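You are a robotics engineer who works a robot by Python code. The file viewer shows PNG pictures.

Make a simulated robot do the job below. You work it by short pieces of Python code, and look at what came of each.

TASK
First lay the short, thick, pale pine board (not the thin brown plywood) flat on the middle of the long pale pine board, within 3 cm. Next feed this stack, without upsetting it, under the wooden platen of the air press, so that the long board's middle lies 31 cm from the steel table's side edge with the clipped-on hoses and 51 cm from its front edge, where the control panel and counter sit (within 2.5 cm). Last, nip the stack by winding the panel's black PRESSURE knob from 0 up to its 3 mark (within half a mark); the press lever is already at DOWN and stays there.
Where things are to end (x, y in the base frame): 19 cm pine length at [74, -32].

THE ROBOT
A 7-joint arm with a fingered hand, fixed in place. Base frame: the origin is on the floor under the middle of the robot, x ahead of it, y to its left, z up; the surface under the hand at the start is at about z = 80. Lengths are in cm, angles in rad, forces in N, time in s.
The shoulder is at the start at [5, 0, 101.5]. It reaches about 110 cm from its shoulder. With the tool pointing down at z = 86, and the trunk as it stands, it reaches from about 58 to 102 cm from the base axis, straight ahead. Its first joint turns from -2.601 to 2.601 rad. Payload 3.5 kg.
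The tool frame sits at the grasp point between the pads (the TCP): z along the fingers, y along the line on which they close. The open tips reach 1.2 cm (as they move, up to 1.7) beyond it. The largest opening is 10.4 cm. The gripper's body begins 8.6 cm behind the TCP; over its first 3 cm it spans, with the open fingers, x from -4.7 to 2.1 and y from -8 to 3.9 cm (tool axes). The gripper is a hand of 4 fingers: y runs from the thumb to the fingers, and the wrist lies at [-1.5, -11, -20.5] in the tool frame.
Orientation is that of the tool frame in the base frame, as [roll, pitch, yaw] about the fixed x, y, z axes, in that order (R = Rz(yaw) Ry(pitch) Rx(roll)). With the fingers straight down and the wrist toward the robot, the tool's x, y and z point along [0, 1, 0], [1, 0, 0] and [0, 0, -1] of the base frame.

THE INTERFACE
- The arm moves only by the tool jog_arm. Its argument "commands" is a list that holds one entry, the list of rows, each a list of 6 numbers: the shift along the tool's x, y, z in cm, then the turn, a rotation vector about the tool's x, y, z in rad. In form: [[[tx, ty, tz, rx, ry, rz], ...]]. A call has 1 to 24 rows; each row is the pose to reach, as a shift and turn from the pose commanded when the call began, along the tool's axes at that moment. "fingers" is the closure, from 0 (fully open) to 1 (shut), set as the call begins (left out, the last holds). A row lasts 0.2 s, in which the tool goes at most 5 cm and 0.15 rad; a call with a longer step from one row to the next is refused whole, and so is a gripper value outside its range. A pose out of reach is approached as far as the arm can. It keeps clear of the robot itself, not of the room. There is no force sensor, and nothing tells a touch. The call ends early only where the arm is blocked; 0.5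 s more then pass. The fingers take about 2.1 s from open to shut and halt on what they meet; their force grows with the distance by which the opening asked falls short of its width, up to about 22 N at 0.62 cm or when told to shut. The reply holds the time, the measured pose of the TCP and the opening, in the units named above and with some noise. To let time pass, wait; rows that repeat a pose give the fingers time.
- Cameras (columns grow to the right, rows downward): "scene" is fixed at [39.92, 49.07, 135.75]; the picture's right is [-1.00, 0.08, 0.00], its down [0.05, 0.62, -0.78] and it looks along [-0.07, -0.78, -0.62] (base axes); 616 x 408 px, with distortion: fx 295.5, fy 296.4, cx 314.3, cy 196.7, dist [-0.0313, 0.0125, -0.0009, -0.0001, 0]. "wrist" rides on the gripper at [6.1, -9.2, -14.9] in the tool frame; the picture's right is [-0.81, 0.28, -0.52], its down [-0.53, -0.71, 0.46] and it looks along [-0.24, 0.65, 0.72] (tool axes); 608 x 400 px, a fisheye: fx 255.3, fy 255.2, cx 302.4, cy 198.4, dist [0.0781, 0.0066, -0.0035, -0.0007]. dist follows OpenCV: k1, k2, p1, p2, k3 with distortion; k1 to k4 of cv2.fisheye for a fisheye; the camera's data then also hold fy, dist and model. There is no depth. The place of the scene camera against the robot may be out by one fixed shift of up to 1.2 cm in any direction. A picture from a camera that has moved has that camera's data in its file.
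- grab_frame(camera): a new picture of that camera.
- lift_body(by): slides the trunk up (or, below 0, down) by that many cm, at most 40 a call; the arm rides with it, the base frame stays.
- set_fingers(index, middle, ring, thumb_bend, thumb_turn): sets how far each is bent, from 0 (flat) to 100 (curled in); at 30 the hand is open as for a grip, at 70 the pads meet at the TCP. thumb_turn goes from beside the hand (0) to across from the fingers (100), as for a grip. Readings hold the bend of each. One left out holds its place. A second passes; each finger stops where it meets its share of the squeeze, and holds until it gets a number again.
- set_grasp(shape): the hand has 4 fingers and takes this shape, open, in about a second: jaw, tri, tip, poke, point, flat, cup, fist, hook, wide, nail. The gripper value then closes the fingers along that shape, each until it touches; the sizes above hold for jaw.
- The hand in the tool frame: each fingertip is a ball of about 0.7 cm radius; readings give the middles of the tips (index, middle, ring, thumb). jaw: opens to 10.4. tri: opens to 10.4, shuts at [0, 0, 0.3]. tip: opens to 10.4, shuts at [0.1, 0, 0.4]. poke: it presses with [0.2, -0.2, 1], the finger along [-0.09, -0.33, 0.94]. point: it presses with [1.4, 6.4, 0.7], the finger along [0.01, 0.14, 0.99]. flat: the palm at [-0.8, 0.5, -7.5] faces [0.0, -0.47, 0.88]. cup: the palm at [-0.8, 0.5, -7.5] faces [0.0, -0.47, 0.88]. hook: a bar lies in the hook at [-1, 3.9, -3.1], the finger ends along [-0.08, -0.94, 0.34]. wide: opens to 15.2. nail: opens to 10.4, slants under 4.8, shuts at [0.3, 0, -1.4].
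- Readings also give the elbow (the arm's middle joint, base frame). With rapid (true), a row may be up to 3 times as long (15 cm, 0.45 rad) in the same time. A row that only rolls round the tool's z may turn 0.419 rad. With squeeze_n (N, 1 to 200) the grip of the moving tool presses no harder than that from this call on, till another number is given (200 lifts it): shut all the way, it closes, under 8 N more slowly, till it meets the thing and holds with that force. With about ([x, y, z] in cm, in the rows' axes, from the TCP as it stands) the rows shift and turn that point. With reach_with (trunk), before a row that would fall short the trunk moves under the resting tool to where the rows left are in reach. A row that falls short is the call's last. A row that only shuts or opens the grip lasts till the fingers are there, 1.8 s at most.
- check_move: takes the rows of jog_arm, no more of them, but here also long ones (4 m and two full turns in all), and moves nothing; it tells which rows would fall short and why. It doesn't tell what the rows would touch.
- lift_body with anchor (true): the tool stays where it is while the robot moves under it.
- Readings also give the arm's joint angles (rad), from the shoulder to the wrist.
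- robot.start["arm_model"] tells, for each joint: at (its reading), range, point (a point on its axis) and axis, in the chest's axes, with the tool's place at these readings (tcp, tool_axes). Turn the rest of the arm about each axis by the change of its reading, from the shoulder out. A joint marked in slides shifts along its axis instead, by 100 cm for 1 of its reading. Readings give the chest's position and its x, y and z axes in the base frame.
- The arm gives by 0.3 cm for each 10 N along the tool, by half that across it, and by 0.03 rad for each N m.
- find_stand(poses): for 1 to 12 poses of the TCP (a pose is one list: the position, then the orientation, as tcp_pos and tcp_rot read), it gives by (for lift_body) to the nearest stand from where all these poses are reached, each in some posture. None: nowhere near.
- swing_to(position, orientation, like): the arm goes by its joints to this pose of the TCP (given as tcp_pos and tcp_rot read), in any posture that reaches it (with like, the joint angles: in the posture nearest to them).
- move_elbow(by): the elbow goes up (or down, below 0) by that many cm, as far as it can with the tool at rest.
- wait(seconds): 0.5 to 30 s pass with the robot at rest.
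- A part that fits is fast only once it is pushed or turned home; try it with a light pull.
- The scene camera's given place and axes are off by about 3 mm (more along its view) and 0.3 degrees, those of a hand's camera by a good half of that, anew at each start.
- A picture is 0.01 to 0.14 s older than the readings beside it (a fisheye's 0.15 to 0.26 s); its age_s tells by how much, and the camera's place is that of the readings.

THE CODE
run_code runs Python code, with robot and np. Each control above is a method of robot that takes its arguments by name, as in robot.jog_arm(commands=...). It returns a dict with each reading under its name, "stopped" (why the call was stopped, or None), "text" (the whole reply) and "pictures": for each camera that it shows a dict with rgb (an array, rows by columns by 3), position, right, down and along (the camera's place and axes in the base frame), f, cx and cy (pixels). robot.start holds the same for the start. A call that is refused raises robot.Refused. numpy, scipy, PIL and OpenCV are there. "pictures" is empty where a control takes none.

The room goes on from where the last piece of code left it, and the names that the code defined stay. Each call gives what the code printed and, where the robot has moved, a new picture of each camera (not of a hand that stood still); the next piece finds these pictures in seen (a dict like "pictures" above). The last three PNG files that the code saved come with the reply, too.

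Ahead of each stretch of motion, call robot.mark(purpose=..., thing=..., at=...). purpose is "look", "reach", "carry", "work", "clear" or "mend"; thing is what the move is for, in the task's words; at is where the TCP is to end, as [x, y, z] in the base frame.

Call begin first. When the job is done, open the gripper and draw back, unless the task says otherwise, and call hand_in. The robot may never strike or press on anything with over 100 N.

Request:
begin()

```text
The code runs in /workdir/runs/start0.
time: 0.0
tcp_pos: [54.35, -56.61, 104.71]
tcp_rot: [3.141, 0.0, 1.571]
finger_gap: 10.37
shape: jaw
bend: [30.0, 30.0, 30.0, 30.0, 97.0]
fingertips: [[0.64, 5.81, 0.33], [-1.11, 5.92, 0.39], [-2.82, 5.95, 0.07], [0.06, -5.95, 0.28]]
joint angles: [0.988, 1.899, 0.185, 0.148, 0.527, -1.515, -0.915]
elbow: [37.95, -49.93, 122.06]
trunk travel left (down, up): [-50.0, 21.0]
chest position: [-0.01, -0.14, 101.54]
chest axes: [[1.0, 0.0004, 0.0005], [-0.0004, 1.0, 0.0005], [-0.0005, -0.0005, 1.0]]
at 0 s; pictures: scene, wrist
```

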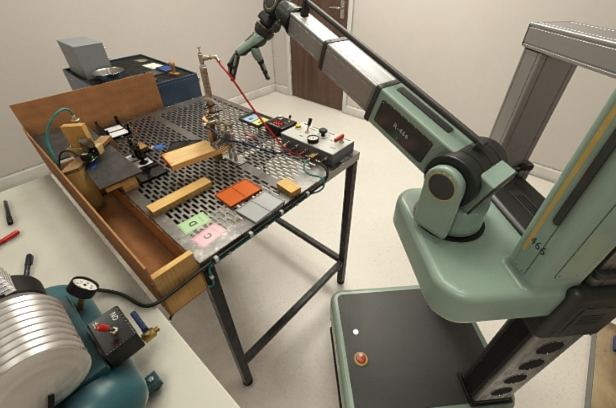

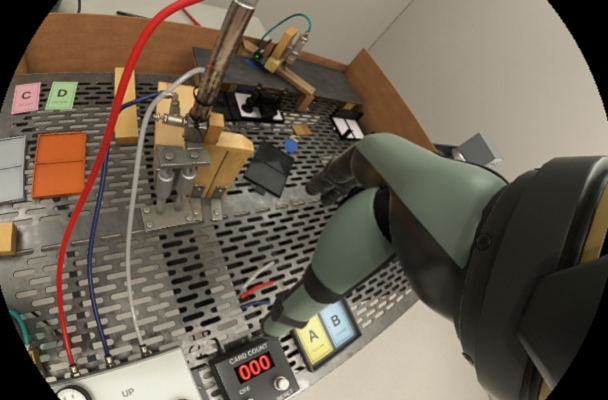

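```python
import cv2, json
from PIL import Image
print(robot.start.keys())
for k,v in robot.start.items():
    if k not in('pictures','text'): print(k,v)
for n,p in robot.start['pictures'].items():
    print(n,{k:v for k,v in p.items() if k!='rgb'})
S0=robot.start['pictures']['scene'];W0=robot.start['pictures']['wrist']
def crop(p,box,s,name):
    im=Image.fromarray(p['rgb']).crop(box)
    im=im.resize((int(im.width*s),int(im.height*s)),Image.LANCZOS); im.save(name)
crop(S0,(100,40,370,290),5,'a.png')
crop(W0,(0,0,400,400),3,'b.png')
```

```text
dict_keys(['stopped', 'text', 'time', 'tcp_pos', 'tcp_rot', 'finger_gap', 'shape', 'bend', 'fingertips', 'joint angles', 'elbow', 'trunk travel left (down, up)', 'chest position', 'chest axes', 'pictures', 'arm_model'])
stopped None
time 0.0
tcp_pos [54.35, -56.61, 104.71]
tcp_rot [3.141, 0.0, 1.571]
finger_gap 10.37
shape jaw
bend [30.0, 30.0, 30.0, 30.0, 97.0]
fingertips [[0.64, 5.81, 0.33], [-1.11, 5.92, 0.39], [-2.82, 5.95, 0.07], [0.06, -5.95, 0.28]]
joint angles [0.988, 1.899, 0.185, 0.148, 0.527, -1.515, -0.915]
elbow [37.95, -49.93, 122.06]
trunk travel left (down, up) [-50.0, 21.0]
chest position [-0.01, -0.14, 101.54]
chest axes [[1.0, 0.0004, 0.0005], [-0.0004, 1.0, 0.0005], [-0.0005, -0.0005, 1.0]]
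arm_model {'at': [0.98803, 1.89874, 0.1857, 0.14853, 0.52744, -1.5146, -0.91385], 'range': [[-2.56563, 2.56563], [0.66323, 2.40855], [0.0, 0.24435], [0.0, 0.24435], [-2.86234, 2.86234], [-2.00713, 2.00713], [-3.00197, 3.00197]], 'point': [[5.05, 0.04, -12.94], [5.05, 0.05, 0.06], [29.33, -36.76, 15.07], [38.11, -50.08, 20.5], [38.11, -50.08, 20.5], [43.33, -57.98, 23.72], [47.24, -57.98, 18.52]], 'axis': [[-0.0005, -0.0005, -1.0], [-0.8349, -0.5503, 0.0007], [0.5212, -0.7903, 0.3221], [0.5212, -0.7903, 0.3221], [0.5212, -0.7903, 0.3221], [-0.6325, -0.6111, -0.4759], [0.6013, -0.0001, -0.799]], 'slides': [False, False, True, True, False, False, False], 'tcp': [54.36, -56.49, 3.19], 'tool_axes': [[-0.0004, 1.0, -0.0005], [1.0, 0.0004, -0.0006], [-0.0006, -0.0005, -1.0]]}
scene {'position': array([ 39.92,  49.07, 135.75]), 'right': array([-0.9965,  0.0833,  0.    ]), 'down': array([ 0.052 ,  0.622 , -0.7813]), 'along': array([-0.0651, -0.7786, -0.6241]), 'f': 295.5, 'cx': 314.3, 'cy': 196.7, 'fy': 296.4, 'dist': array([-0.0313,  0.0125, -0.0009, -0.0001,  0.    ]), 'model': 'radial', 'age_s': 0.102}
wrist {'position': array([ 45.11, -50.47, 119.43]), 'right': array([ 0.2773, -0.8097,  0.5171]), 'down': array([-0.7117, -0.5347, -0.4556]), 'along': array([ 0.6455, -0.2417, -0.7245]), 'f': 255.3, 'cx': 302.4, 'cy': 198.4, 'fy': 255.2, 'dist': array([ 0.0781,  0.0066, -0.0035, -0.0007]), 'model': 'fisheye', 'age_s': 0.2}
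at 0 s; pictures: a.png, b.png
```

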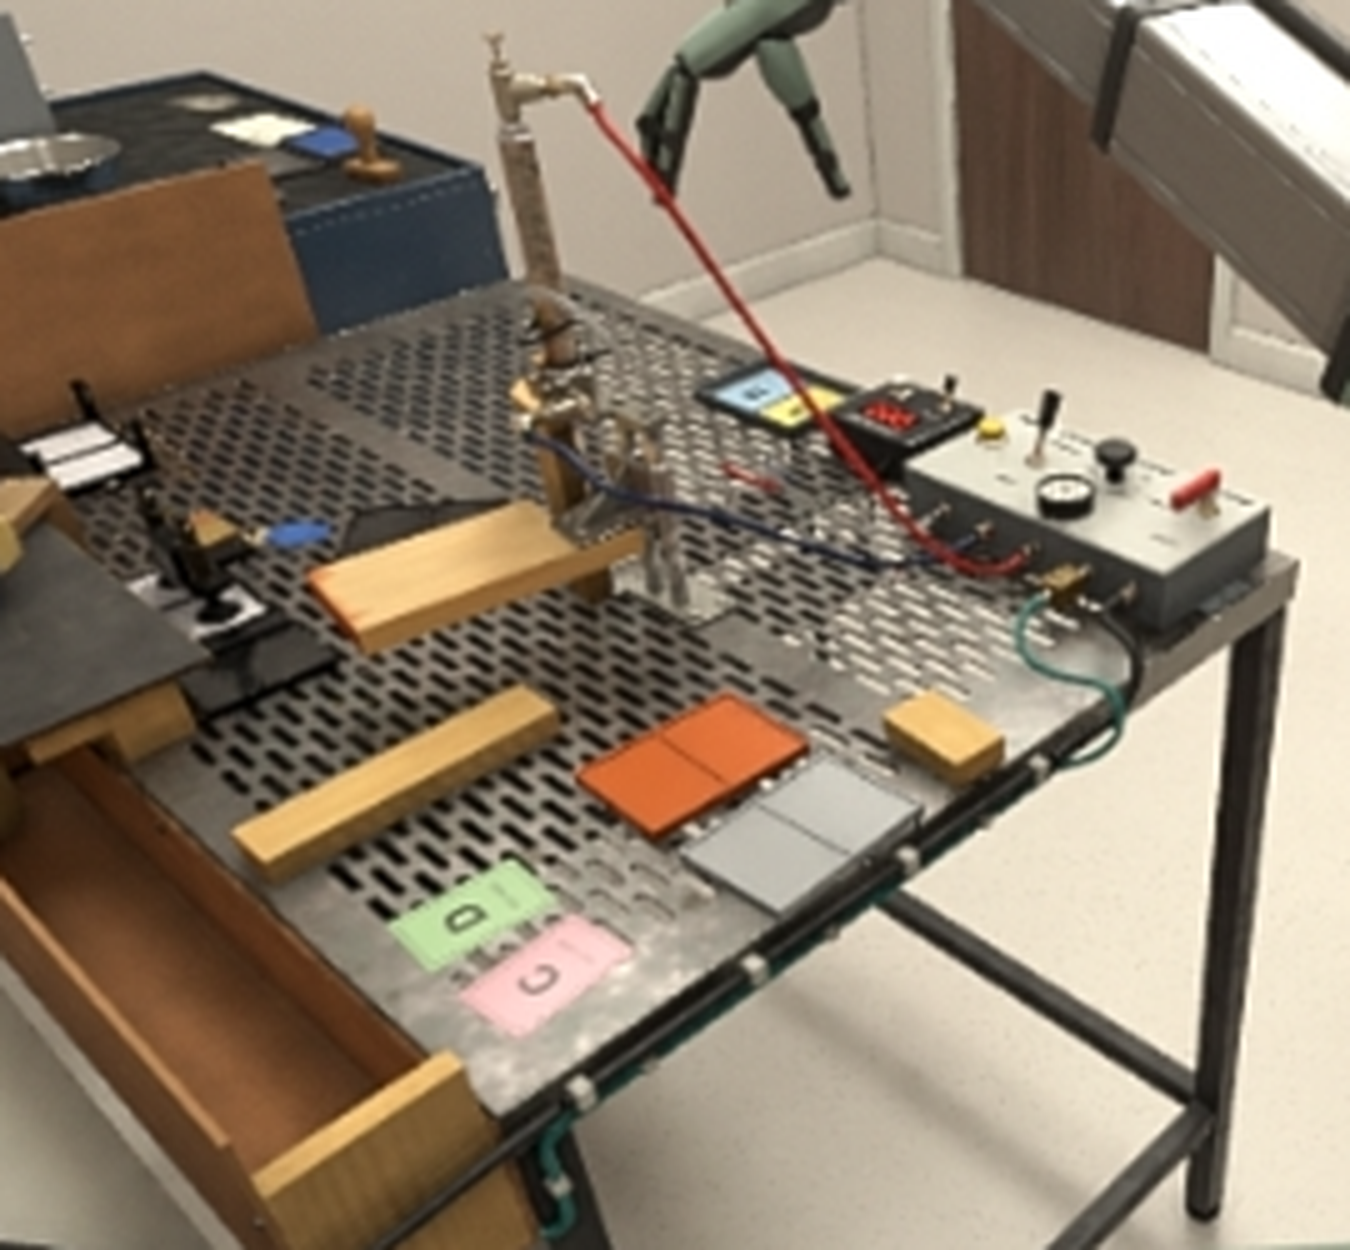

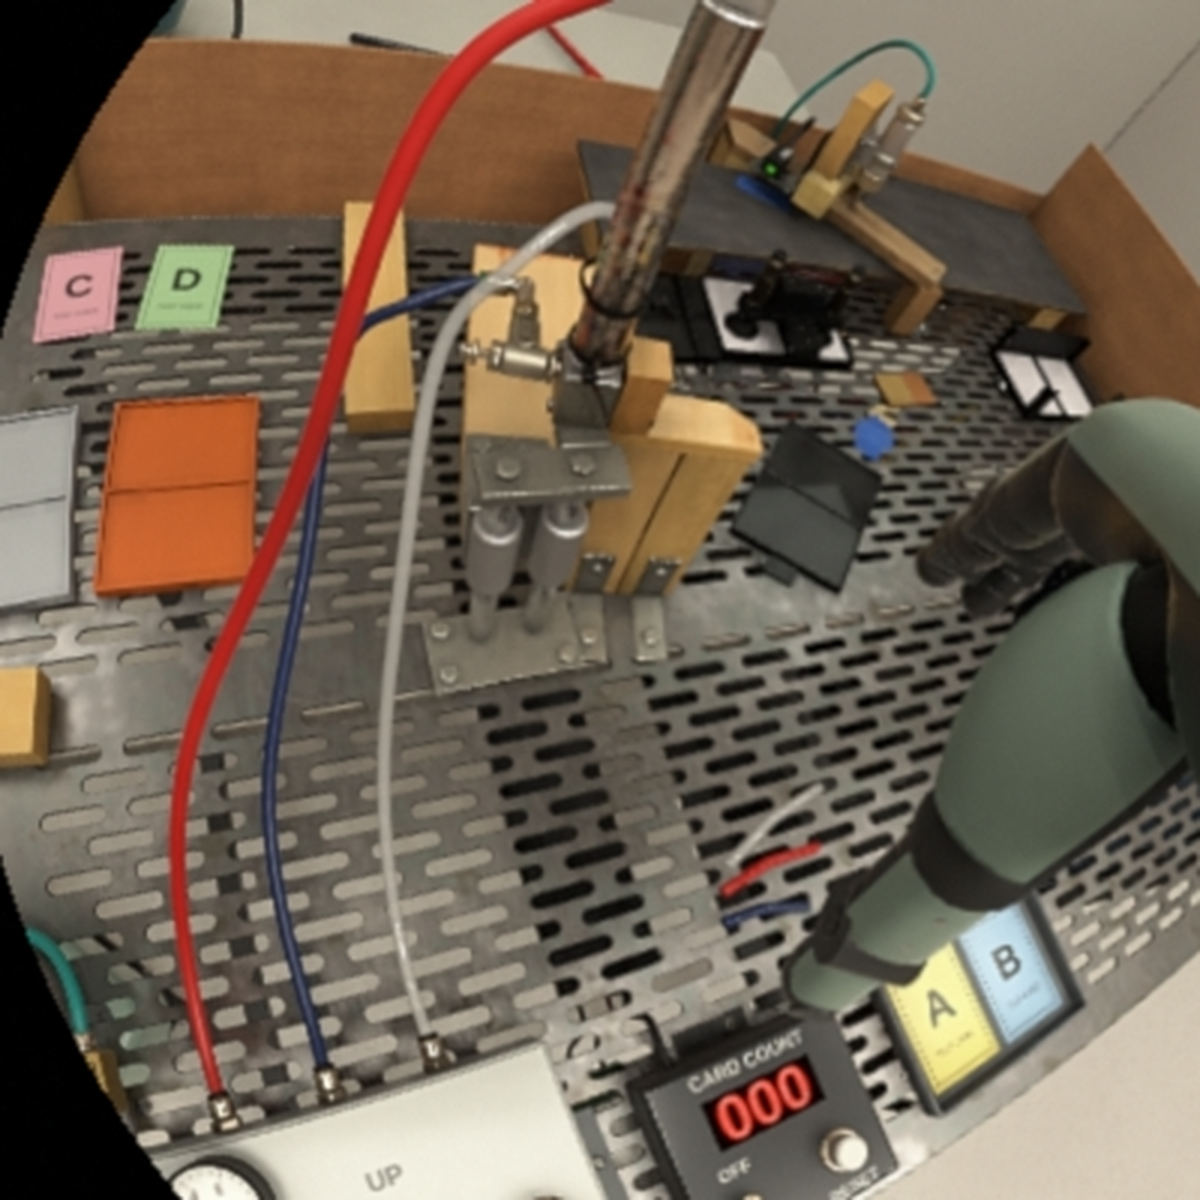

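```python
from scipy.spatial.transform import Rotation as Rot
def Kof(p): return np.array([[p['f'],0,p['cx']],[0,p.get('fy',p['f']),p['cy']],[0,0,1.]])
def Rof(p): return np.array([p['right'],p['down'],p['along']],float)
def proj(p,X):
    X=np.atleast_2d(np.array(X,float)); c=(X-p['position'])@Rof(p).T
    d=np.array(p['dist'],float)
    if p['model']=='fisheye':
        r=np.hypot(c[:,0],c[:,1]); th=np.arctan2(r,c[:,2])
        td=th*(1+d[0]*th**2+d[1]*th**4+d[2]*th**6+d[3]*th**8)
        x=c[:,0]/np.maximum(r,1e-9)*td;y=c[:,1]/np.maximum(r,1e-9)*td
    else:
        x0=c[:,0]/c[:,2];y0=c[:,1]/c[:,2];r2=x0**2+y0**2
        k=1+d[0]*r2+d[1]*r2**2+d[4]*r2**3
        x=x0*k+2*d[2]*x0*y0+d[3]*(r2+2*x0**2); y=y0*k+d[2]*(r2+2*y0**2)+2*d[3]*x0*y0
    return np.c_[p['f']*x+p['cx'],p['fy']*y+p['cy']]
def ray(p,uv):
    u,v=uv; d=np.array(p['dist'],float)
    if p['model']=='fisheye':
        x=(u-p['cx'])/p['f'];y=(v-p['cy'])/p['fy'];td=np.hypot(x,y);th=td
        for i in range(30): th=td/(1+d[0]*th**2+d[1]*th**4+d[2]*th**6+d[3]*th**8)
        c=np.array([x/max(td,1e-9)*np.sin(th),y/max(td,1e-9)*np.sin(th),np.cos(th)])
    else:
        q=cv2.undistortPoints(np.array([[[u,v]]],float),Kof(p),d)[0,0]; c=np.array([q[0],q[1],1]);c/=np.linalg.norm(c)
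    w=c@Rof(p); return w/np.linalg.norm(w)
def onz(p,uv,z):
    r=ray(p,uv);o=np.array(p['position']);return o+r*(z-o[2])/r[2]
def tri(*obs):
    A=np.zeros((3,3));b=np.zeros(3)
    for p,uv in obs:
        r=ray(p,uv);M=np.eye(3)-np.outer(r,r);A+=M;b+=M@p['position']
    X=np.linalg.solve(A,b)
    return X.round(2),[round(float(np.linalg.norm(np.cross(ray(p,uv),X-p['position']))),2) for p,uv in obs]
def top(p,z,xr,yr,s,name,grid=5):
    # image up = +x, left = +y
    xs=np.arange(xr[1],xr[0],-1/s);ys=np.arange(yr[1],yr[0],-1/s)
    YY,XX=np.meshgrid(ys,xs);P=np.c_[XX.ravel(),YY.ravel(),np.full(XX.size,z)]
    uv=proj(p,P).astype(np.float32)
    im=cv2.remap(p['rgb'],uv[:,0].reshape(XX.shape),uv[:,1].reshape(XX.shape),cv2.INTER_CUBIC)
    im=np.ascontiguousarray(im)
    if grid:
      for x in range(int(np.ceil(xr[0]/grid))*grid,int(xr[1])+1,grid):
        r=int((xr[1]-x)*s);cv2.line(im,(0,r),(12,r),(255,255,0),1);cv2.putText(im,str(x),(14,r+4),0,0.45,(255,255,0),1)
        for y in range(int(np.ceil(yr[0]/grid))*grid,int(yr[1])+1,grid):
            c=int((yr[1]-y)*s);cv2.drawMarker(im,(c,r),(0,255,255),cv2.MARKER_CROSS,5,1)
      for y in range(int(np.ceil(yr[0]/grid))*grid,int(yr[1])+1,grid):
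        c=int((yr[1]-y)*s);cv2.putText(im,str(y),(c-12,14),0,0.45,(255,255,0),1)
    Image.fromarray(im).save(name)
top(S0,80,(20,115),(-95,15),11,'a.png')
top(W0,80,(20,115),(-95,15),11,'b.png')
```

```text
at 0 s; pictures: a.png, b.png
```

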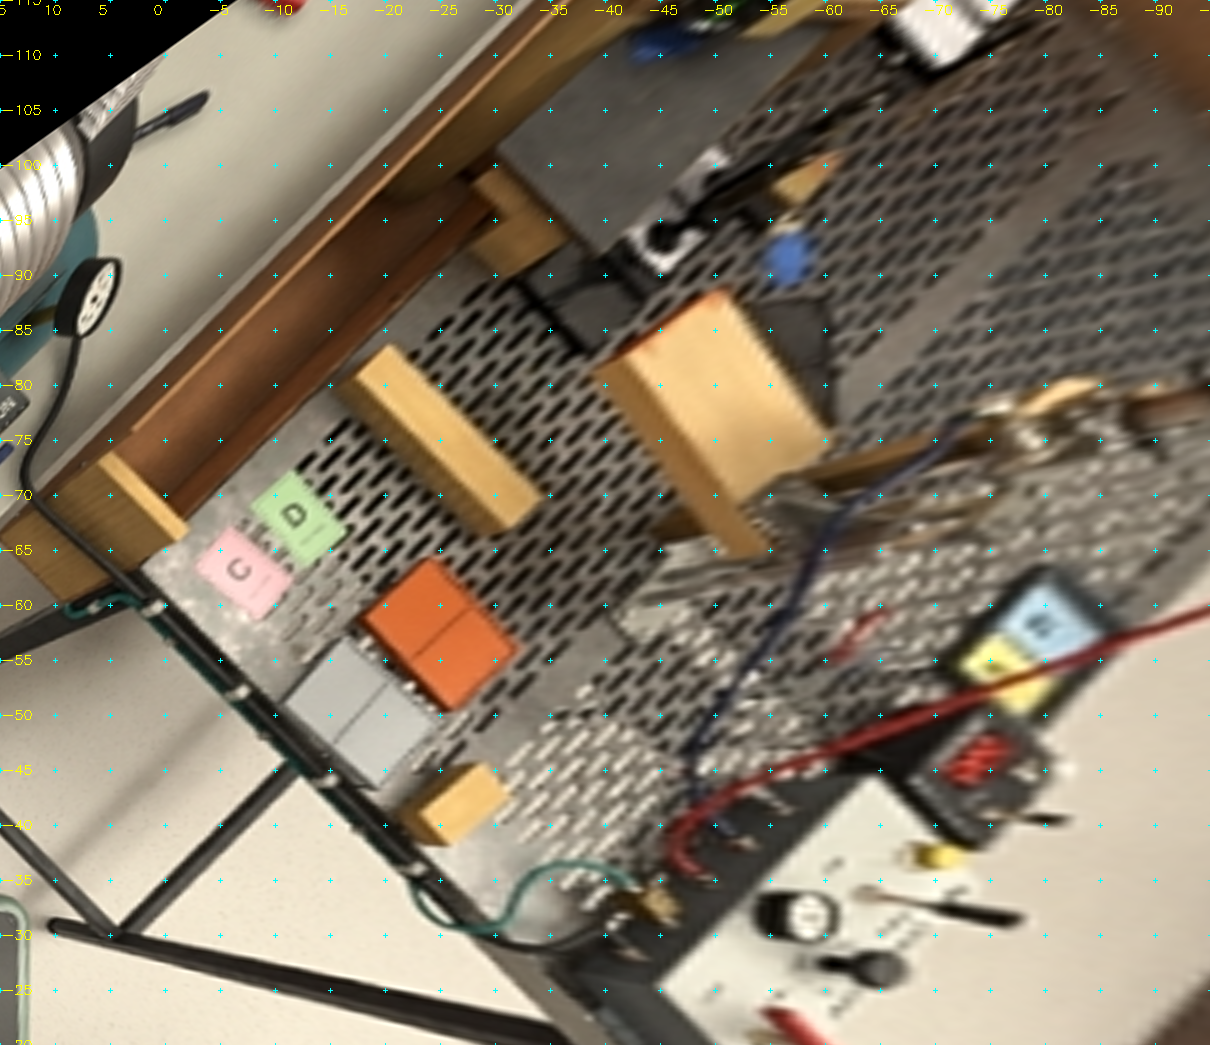

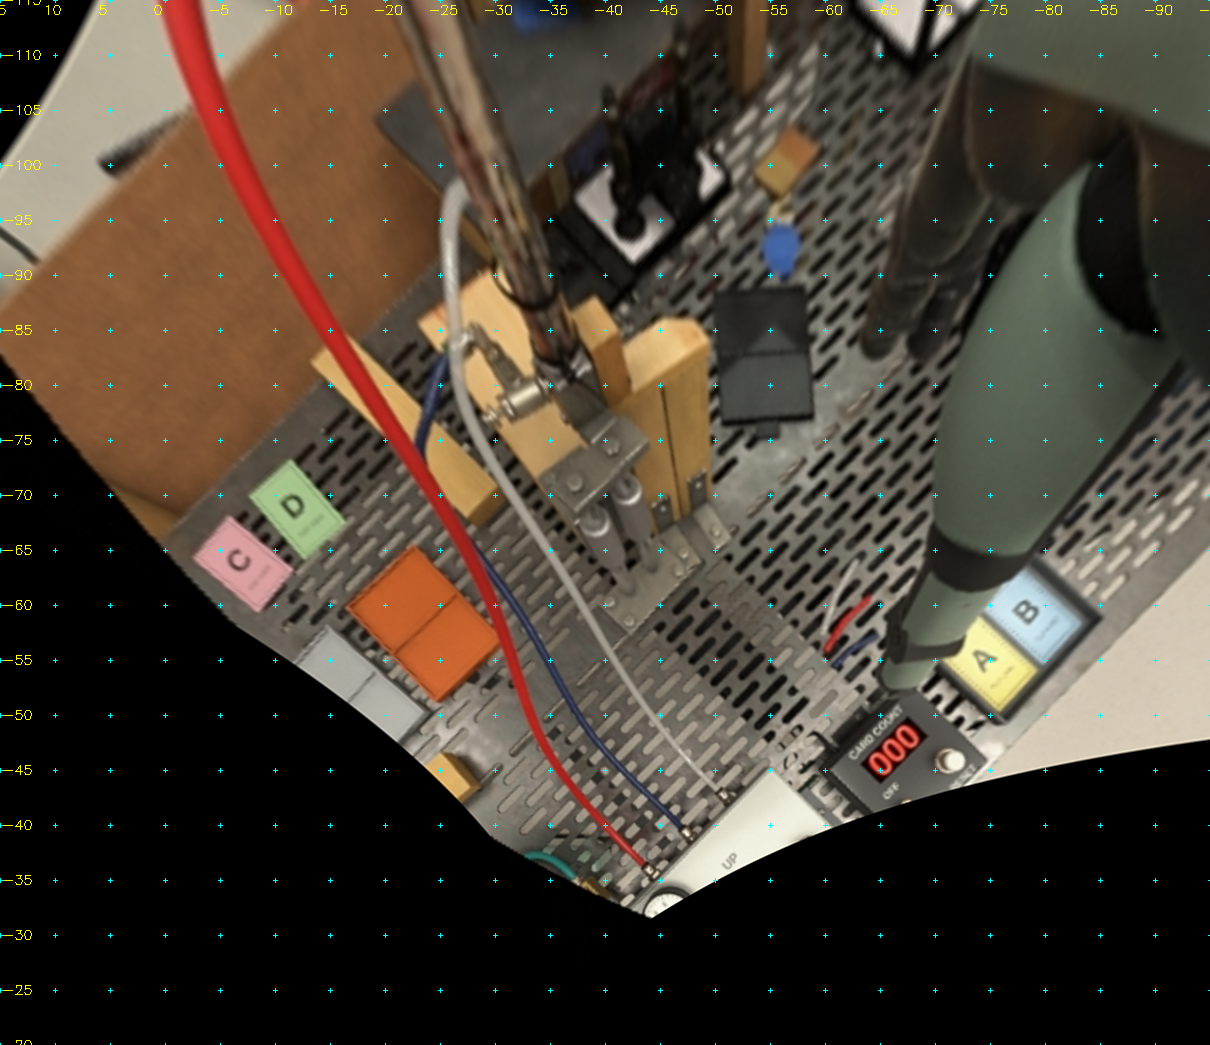

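```python
def cropg(p,box,s,name,step=10,pts=None):
    im=np.array(Image.fromarray(p['rgb']).crop(box).resize((int((box[2]-box[0])*s),int((box[3]-box[1])*s)),Image.BICUBIC))
    for u in range(int(np.ceil(box[0]/step))*step,box[2],step):
        c=int((u-box[0]+.5)*s);cv2.line(im,(c,0),(c,8),(255,255,0),1);cv2.putText(im,str(u),(c-12,20),0,0.4,(255,255,0),1)
    for v in range(int(np.ceil(box[1]/step))*step,box[3],step):
        r=int((v-box[1]+.5)*s);cv2.line(im,(0,r),(8,r),(255,255,0),1);cv2.putText(im,str(v),(10,r+4),0,0.4,(255,255,0),1)
    if pts is not None:
        for q in proj(p,pts):
            cv2.drawMarker(im,(int((q[0]-box[0]+.5)*s),int((q[1]-box[1]+.5)*s)),(0,255,0),cv2.MARKER_CROSS,9,1)
    Image.fromarray(im).save(name)
cropg(S0,(135,110,255,225),10,'a.png')
cropg(W0,(100,55,260,235),7,'b.png')
cropg(S0,(250,100,370,210),10,'c.png')
```

```text
at 0 s; pictures: a.png, b.png, c.png
```

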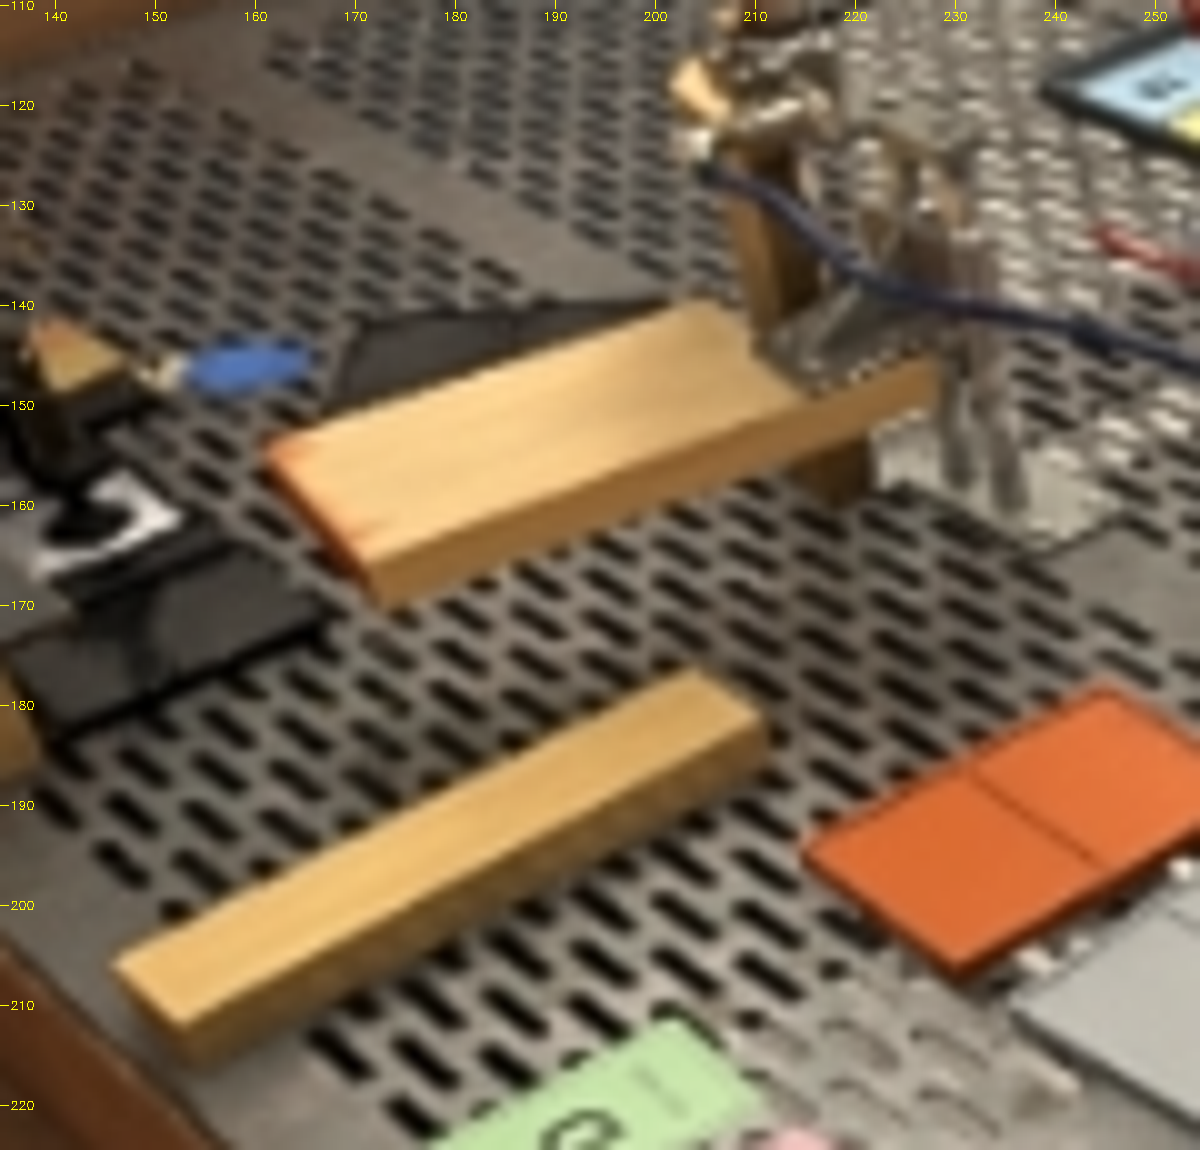

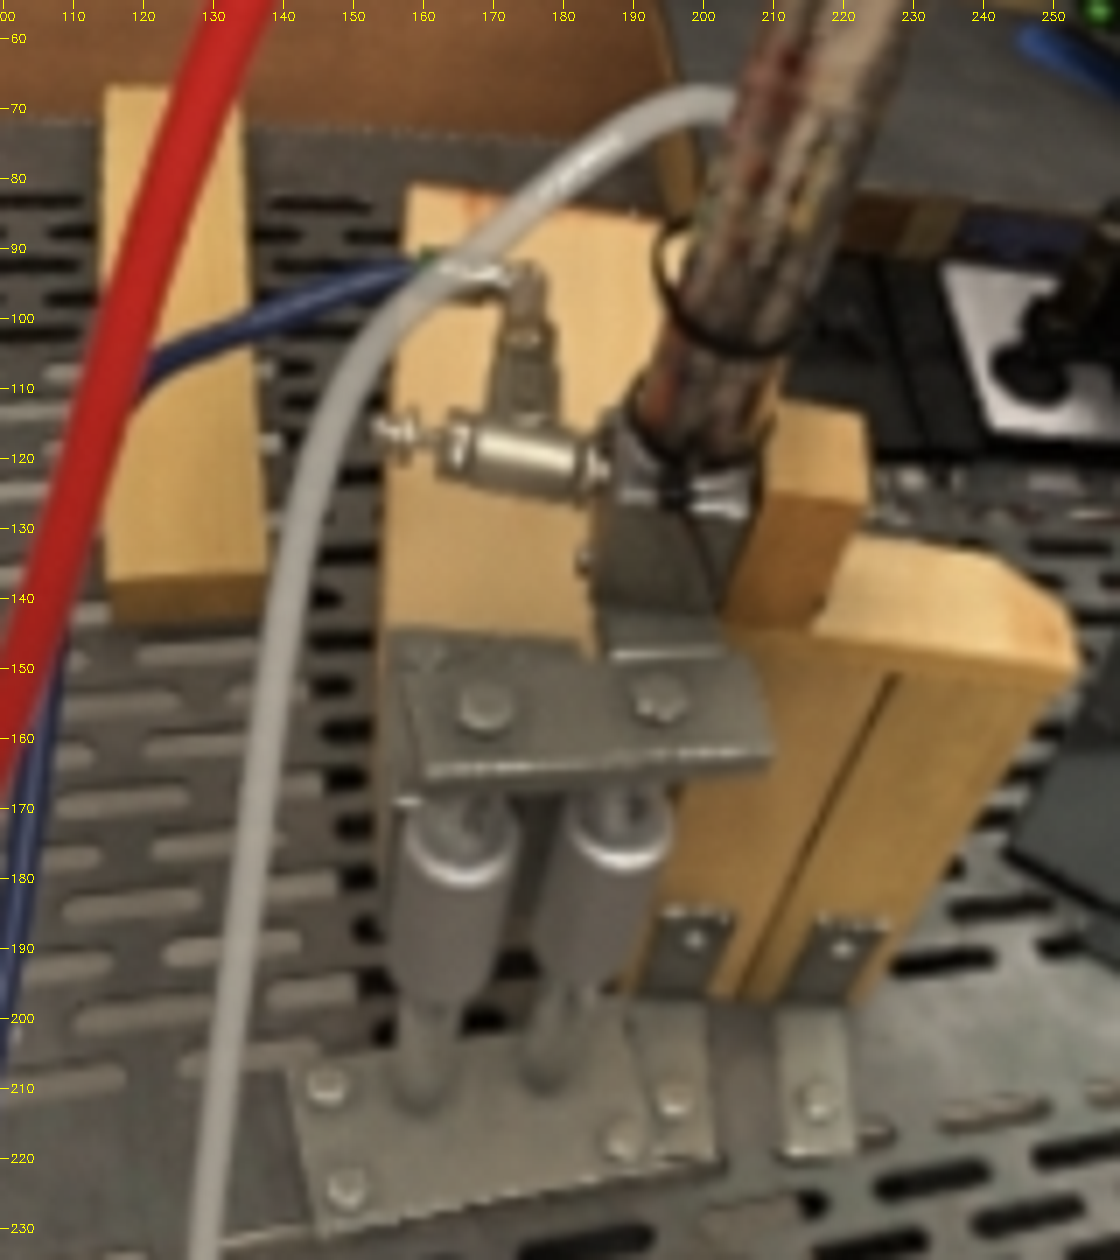

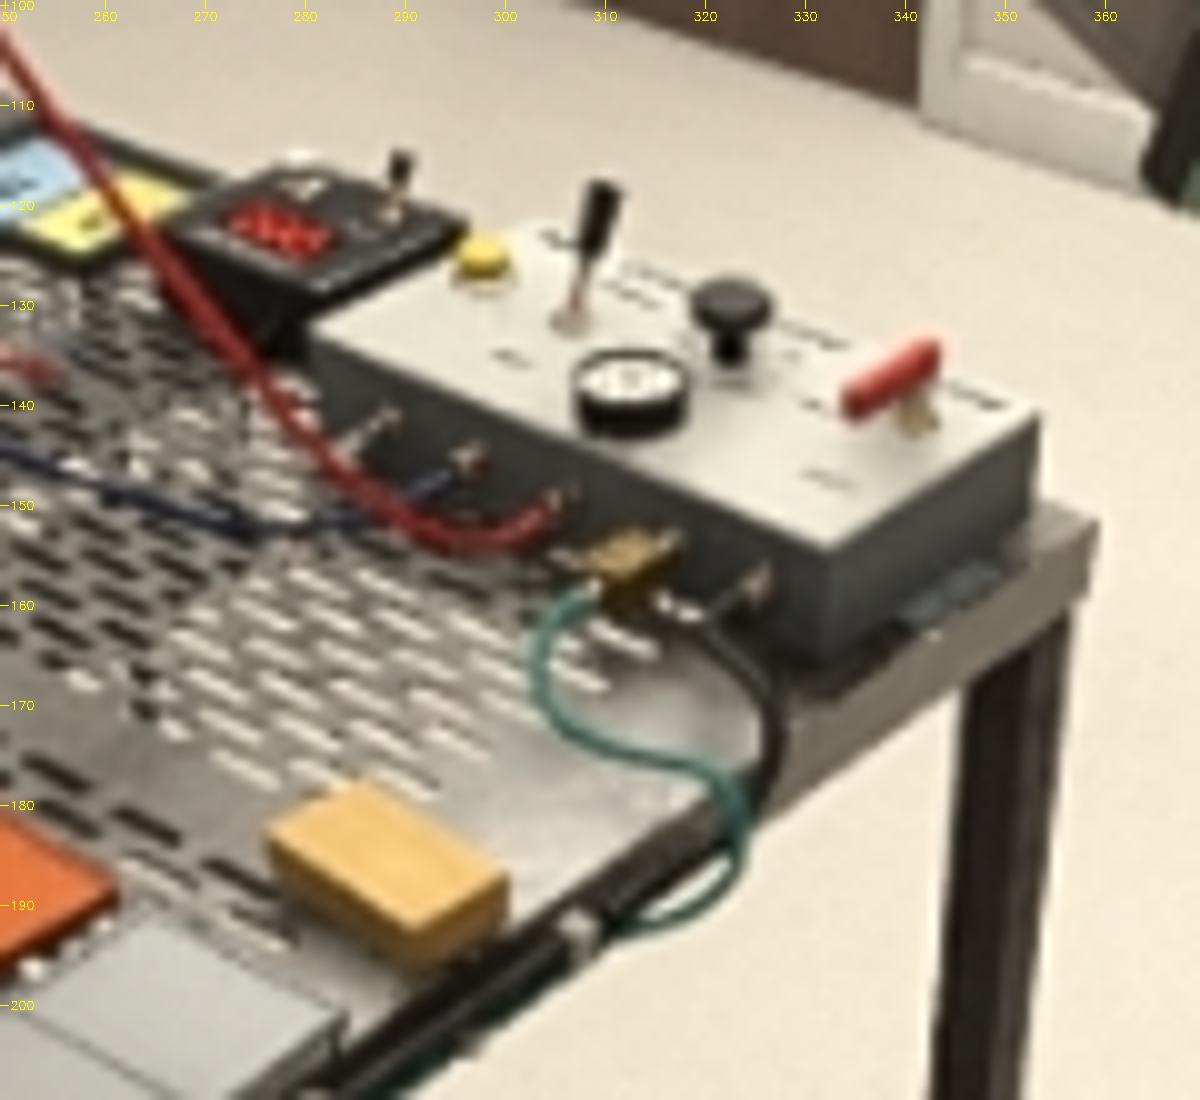

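```python
print('long',tri((S0,(152.7,211.7)),(W0,(114.5,67))),tri((S0,(145.7,206)),(W0,(134,67.5))),tri((S0,(211,181)),(W0,(114.5,137.3))),tri((S0,(203.7,176.3)),(W0,(138,136.3))))
print('long bottom',tri((S0,(211.5,185.5)),(W0,(115.5,144))))
print('platen',tri((S0,(171.3,166)),(W0,(157.7,81))))
cropg(S0,(170,170,310,260),8,'a.png')
cropg(W0,(0,70,130,270),6,'b.png')
cropg(W0,(40,300,380,400),4,'c.png')
```

```text
long (array([ 79.68, -15.27,  82.05]), [0.3, 0.3]) (array([ 82.61, -18.06,  81.99]), [0.34, 0.34]) (array([ 66.29, -28.63,  82.1 ]), [0.39, 0.39]) (array([ 69.09, -31.45,  82.11]), [0.36, 0.36])
long bottom (array([ 66.46, -28.68,  80.29]), [0.31, 0.31])
platen (array([ 76.67, -28.74,  88.21]), [0.33, 0.33])
at 0 s; pictures: a.png, b.png, c.png
```

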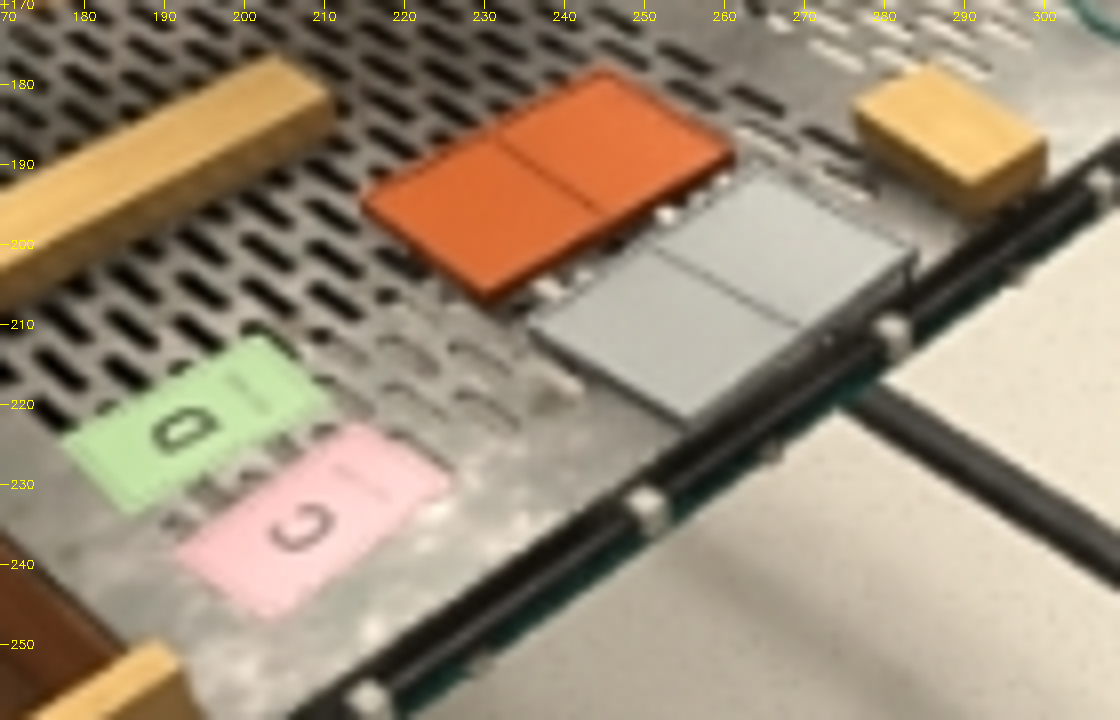

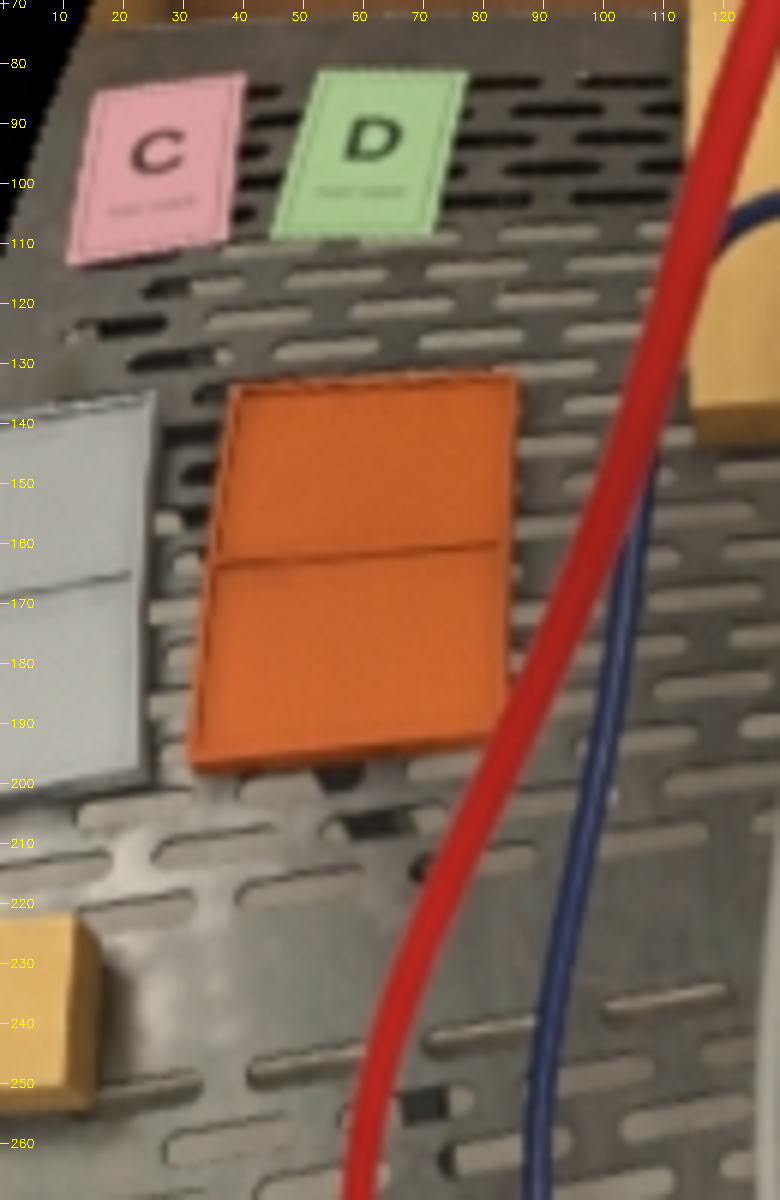

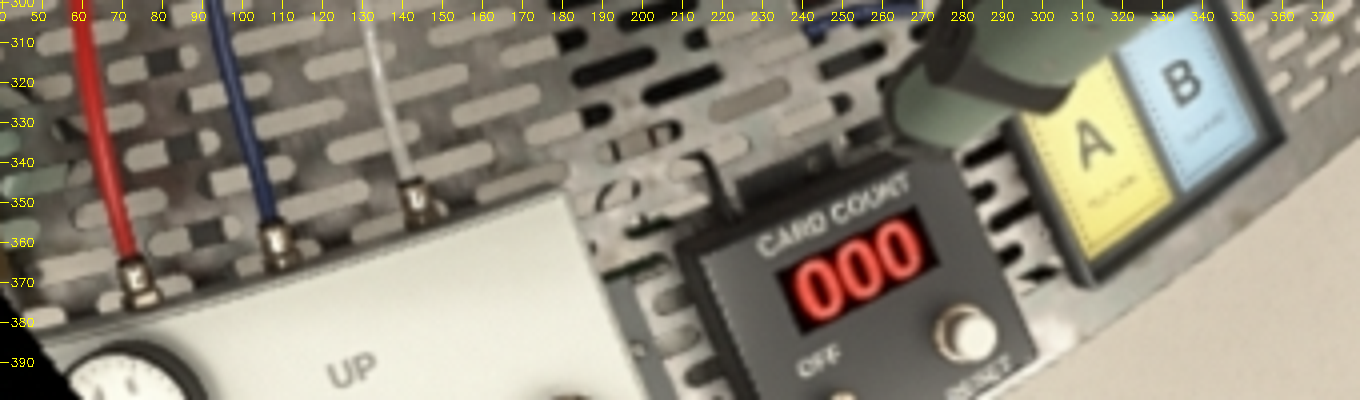

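```python
pairs={'D1':((176.5,223.5),(77.8,81.3)),'D2':((185.7,234),(52.7,81.2)),'D3':((211.3,219.3),(44.6,109)),'D4':((202,211),(71.8,108.7)),
'C1':((191,238.3),(40.5,81.7)),'C2':((203,247),(15,84.5)),'C3':((226.3,230),(10.5,113.8)),'C4':((214,222),(37.5,109.5)),
'O1':((214.5,194.7),(85.7,131.5)),'O2':((230,206),(38,133.7)),'O3':((261.5,188),(31,196.7)),
'S1':((276.3,183),(12,221.5)),'S2':((285.3,177.2),(10,250.5)),'P':((280.2,132),(179.7,347.5)),
'L1':((152.7,211.7),(114.5,67)),'L2':((145.7,206),(134,67.5)),'L3':((211,181),(114.5,137.3)),'L4':((203.7,176.3),(138,136.3)),'Pl':((171.3,166),(157.7,81))}
for k,(a,b) in pairs.items(): print(k,tri((S0,a),(W0,b)))
for q in [(276.3,183),(285.3,177.2),(300.3,187),(290.7,192.7)]: print(onz(S0,q,82.1).round(2))
print('platen',[onz(S0,q,88.2).round(2) for q in [(160.7,155.3),(171.3,166),(228,145),(204.5,139.3)]])
```

```text
D1 (array([ 72.78, -11.82,  80.3 ]), [0.32, 0.32])
D2 (array([69.45, -7.83, 80.07]), [0.39, 0.39])
D3 (array([ 63.71, -12.9 ,  80.15]), [0.38, 0.38])
D4 (array([ 67.07, -16.72,  80.12]), [0.41, 0.41])
C1 (array([67.67, -6.1 , 80.11]), [0.4, 0.4])
C2 (array([63.84, -2.71, 80.18]), [0.34, 0.34])
C3 (array([58.97, -8.49, 79.96]), [0.35, 0.35])
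C4 (array([ 62.81, -11.85,  80.05]), [0.39, 0.39])
O1 (array([ 64.61, -23.22,  80.81]), [0.48, 0.48])
O2 (array([ 59.05, -17.24,  80.94]), [0.39, 0.39])
O3 (array([ 50.61, -25.18,  80.84]), [0.49, 0.49])
S1 (array([ 46.06, -26.14,  81.71]), [0.56, 0.56])
S2 (array([ 43.11, -28.82,  81.83]), [0.43, 0.43])
P (array([ 44.7 , -54.43,  84.97]), [0.45, 0.45])
L1 (array([ 79.68, -15.27,  82.05]), [0.3, 0.3])
L2 (array([ 82.61, -18.06,  81.99]), [0.34, 0.34])
L3 (array([ 66.29, -28.63,  82.1 ]), [0.39, 0.39])
L4 (array([ 69.09, -31.45,  82.11]), [0.36, 0.36])
Pl (array([ 76.67, -28.74,  88.21]), [0.33, 0.33])
[ 45.46 -25.57  82.1 ]
[ 42.66 -28.47  82.1 ]
[ 38.16 -22.9   82.1 ]
[ 41.13 -20.33  82.1 ]
platen [array([ 81.49, -35.03,  88.2 ]), array([ 76.27, -28.36,  88.2 ]), array([ 61.16, -39.87,  88.2 ]), array([ 69.81, -44.64,  88.2 ])]
at 0 s; pictures: none, as the robot has not moved
```

```python
from scipy.optimize import least_squares
def shifted(p,d):
    q=dict(p);q['position']=np.array(p['position'])+np.array(d);return q
def res(d):
    S=shifted(S0,d);r=[]
    for k,(a,b) in pairs.items():
        X,_=tri((S,a),(W0,b))
        ra,rb=ray(S,a),ray(W0,b);n=np.cross(ra,rb);n/=np.linalg.norm(n)
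        r.append(n@(S['position']-W0['position']))
    return np.r_[r,0.1*np.array(d)]
d=least_squares(res,[0,0,0]).x;print(d,res(d).round(2))
S0c=shifted(S0,d)
for k,(a,b) in pairs.items(): print(k,tri((S0c,a),(W0,b)))
def redpts(p,box):
    im=p['rgb'].astype(int);m=(im[...,0]>110)&(im[...,0]>2.6*im[...,1])&(im[...,0]>2.6*im[...,2])
    return m
mw=redpts(W0,None)
wc=[]
for v in range(2,366,12):
    us=np.where(mw[v,40:215])[0]+40
    if v>128 and v<200: us=us[us>86-(v-185)*0 ] if v<185 else us[us>70]
    if len(us): wc.append((np.median(us),v))
sc=np.array([(219,60.5),(226,69),(232,78),(243,94),(255,112),(267,127),(280,142),(288,150),(296,153.5),(302,152),(305,149)])
t=np.linspace(0,len(sc)-1,300);scd=np.c_[np.interp(t,range(len(sc)),sc[:,0]),np.interp(t,range(len(sc)),sc[:,1])]
for w in wc:
    best=min(((tri((S0c,s),(W0,w))) for s in scd[::2]),key=lambda a:a[1][0]);print(w,best)
```

```text
[ 0.93166752 -0.08204539 -0.10985035] [ 0.08 -0.02  0.04 -0.04 -0.04  0.14  0.14  0.03 -0.17  0.06 -0.09 -0.19
  0.07  0.03  0.04 -0.06 -0.01  0.02 -0.06  0.09 -0.01 -0.01]
D1 (array([ 73.25, -11.6 ,  80.25]), [0.04, 0.04])
D2 (array([69.91, -7.61, 80.05]), [0.01, 0.01])
D3 (array([ 64.18, -12.71,  80.11]), [0.02, 0.02])
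D4 (array([ 67.55, -16.52,  80.05]), [0.02, 0.02])
C1 (array([68.13, -5.89, 80.1 ]), [0.02, 0.02])
C2 (array([64.28, -2.52, 80.18]), [0.07, 0.07])
C3 (array([59.43, -8.33, 79.95]), [0.07, 0.07])
C4 (array([ 63.28, -11.66,  80.01]), [0.02, 0.02])
O1 (array([ 65.1 , -23.04,  80.71]), [0.08, 0.08])
O2 (array([ 59.52, -17.08,  80.88]), [0.03, 0.03])
O3 (array([ 51.08, -25.09,  80.79]), [0.04, 0.04])
S1 (array([ 46.52, -26.09,  81.68]), [0.1, 0.1])
S2 (array([ 43.57, -28.8 ,  81.82]), [0.04, 0.04])
P (array([ 45.16, -54.41,  84.92]), [0.02, 0.02])
L1 (array([ 80.19, -15.04,  81.98]), [0.02, 0.02])
L2 (array([ 83.13, -17.83,  81.9 ]), [0.03, 0.03])
L3 (array([ 66.8 , -28.46,  81.97]), [0.0, 0.0])
L4 (array([ 69.63, -31.29,  81.96]), [0.01, 0.01])
Pl (array([ 77.26, -28.51,  88.07]), [0.03, 0.03])
(np.float64(186.0), 2) (array([ 59.27, -41.51, 112.41]), [0.04, 0.04])
(np.float64(163.0), 14) (array([ 58.41, -40.73, 111.44]), [0.01, 0.01])
(np.float64(151.0), 26) (array([ 57.87, -40.41, 110.56]), [0.04, 0.04])
(np.float64(142.5), 38) (array([ 57.46, -40.29, 109.85]), [0.04, 0.04])
(np.float64(136.5), 50) (array([ 57.06, -40.26, 109.06]), [0.0, 0.0])
(np.float64(131.0), 62) (array([ 56.69, -40.29, 108.38]), [0.07, 0.07])
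(np.float64(126.5), 74) (array([ 56.28, -40.28, 107.52]), [0.03, 0.03])
(np.float64(122.5), 86) (array([ 55.92, -40.37, 106.82]), [0.03, 0.03])
(np.float64(118.0), 98) (array([ 55.48, -40.34, 105.93]), [0.06, 0.06])
(np.float64(115.0), 110) (array([ 55.12, -40.46, 105.2 ]), [0.0, 0.0])
(np.float64(111.0), 122) (array([ 54.71, -40.53, 104.47]), [0.09, 0.09])
(np.float64(108.0), 134) (array([ 54.25, -40.51, 103.43]), [0.03, 0.03])
(np.float64(104.0), 146) (array([ 53.8 , -40.55, 102.62]), [0.05, 0.05])
(np.float64(100.0), 158) (array([ 53.27, -40.47, 101.53]), [0.01, 0.01])
(np.float64(95.0), 170) (array([ 52.69, -40.32, 100.43]), [0.02, 0.02])
(np.float64(90.0), 182) (array([ 52.06, -40.17,  99.31]), [0.01, 0.01])
(np.float64(84.0), 194) (array([ 51.35, -40.  ,  98.3 ]), [0.07, 0.07])
(np.float64(78.5), 206) (array([ 50.53, -39.77,  97.06]), [0.02, 0.02])
(np.float64(73.5), 218) (array([ 49.67, -39.57,  95.78]), [0.0, 0.0])
(np.float64(68.5), 230) (array([ 48.77, -39.35,  94.48]), [0.01, 0.01])
(np.float64(64.5), 242) (array([ 47.82, -39.2 ,  93.13]), [0.0, 0.0])
(np.float64(61.0), 254) (array([ 46.82, -39.08,  91.73]), [0.0, 0.0])
(np.float64(59.5), 266) (array([ 45.83, -39.12,  90.23]), [0.02, 0.02])
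(np.float64(58.5), 278) (array([ 44.81, -39.22,  88.72]), [0.0, 0.0])
(np.float64(58.5), 290) (array([ 43.71, -39.42,  87.16]), [0.03, 0.03])
(np.float64(59.5), 302) (array([ 42.66, -39.8 ,  85.69]), [0.02, 0.02])
(np.float64(61.0), 314) (array([ 41.49, -40.34,  84.49]), [0.03, 0.03])
(np.float64(63.0), 326) (array([ 40.38, -41.02,  83.5 ]), [0.01, 0.01])
(np.float64(65.0), 338) (array([ 39.22, -41.78,  82.8 ]), [0.01, 0.01])
(np.float64(68.0), 350) (array([ 38.17, -42.74,  82.48]), [0.04, 0.04])
(np.float64(71.0), 362) (array([ 37.11, -43.74,  82.48]), [0.01, 0.01])
at 0 s; pictures: none, as the robot has not moved
```

```python
S=S0c
print('short',[onz(S,q,81.9).round(2) for q in [(276.3,183),(285.3,177.2),(300.3,187),(290.7,192.7)]])
print('platen',[onz(S,q,88.07).round(2) for q in [(160.7,155.3),(171.3,166),(228,145),(204.5,139.3)]])
print('corner',onz(S,(359.3,152),80), onz(S,(320,179),80), onz(S,(300,192),80),onz(S,(203,260),80))
print('front edge',[onz(W0,q,80).round(2) for q in [(295,393),(330,366),(375,334)]])
print('panel',[onz(S,q,84.95).round(2) for q in [(280.2,132),(332,154),(353.3,140.7),(302,121)]])
print('knob base',onz(S,(322,137.5),84.95))
cropg(S,(180,30,300,150),9,'a.png')
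cropg(S,(40,90,200,260),7,'b.png')
top(S,80,(5,95),(-80,10),13,'c.png')
print(robot.check_move.__doc__)
```

```text
short [array([ 46.4 , -25.78,  81.9 ]), array([ 43.6 , -28.68,  81.9 ]), array([ 39.09, -23.1 ,  81.9 ]), array([ 42.06, -20.53,  81.9 ])]
platen [array([ 82.44, -35.14,  88.07]), array([ 77.22, -28.48,  88.07]), array([ 62.1 , -39.99,  88.07]), array([ 70.75, -44.76,  88.07])]
corner [ 16.13146167 -45.52385677  80.        ] [ 32.42750636 -29.45863672  80.        ] [ 39.24175698 -23.09567983  80.        ] [63.58226637  1.47015494 80.        ]
front edge [array([ 45.03, -74.24,  80.  ]), array([ 51.11, -79.55,  80.  ]), array([ 60.11, -88.93,  80.  ])]
panel [array([ 45.18, -54.35,  84.95]), array([ 27.74, -36.56,  84.95]), array([ 18.86, -45.22,  84.95]), array([ 36.45, -63.45,  84.95])]
knob base [ 29.85794941 -48.58673975  84.95      ]
None
at 0 s; pictures: a.png, b.png, c.png
```

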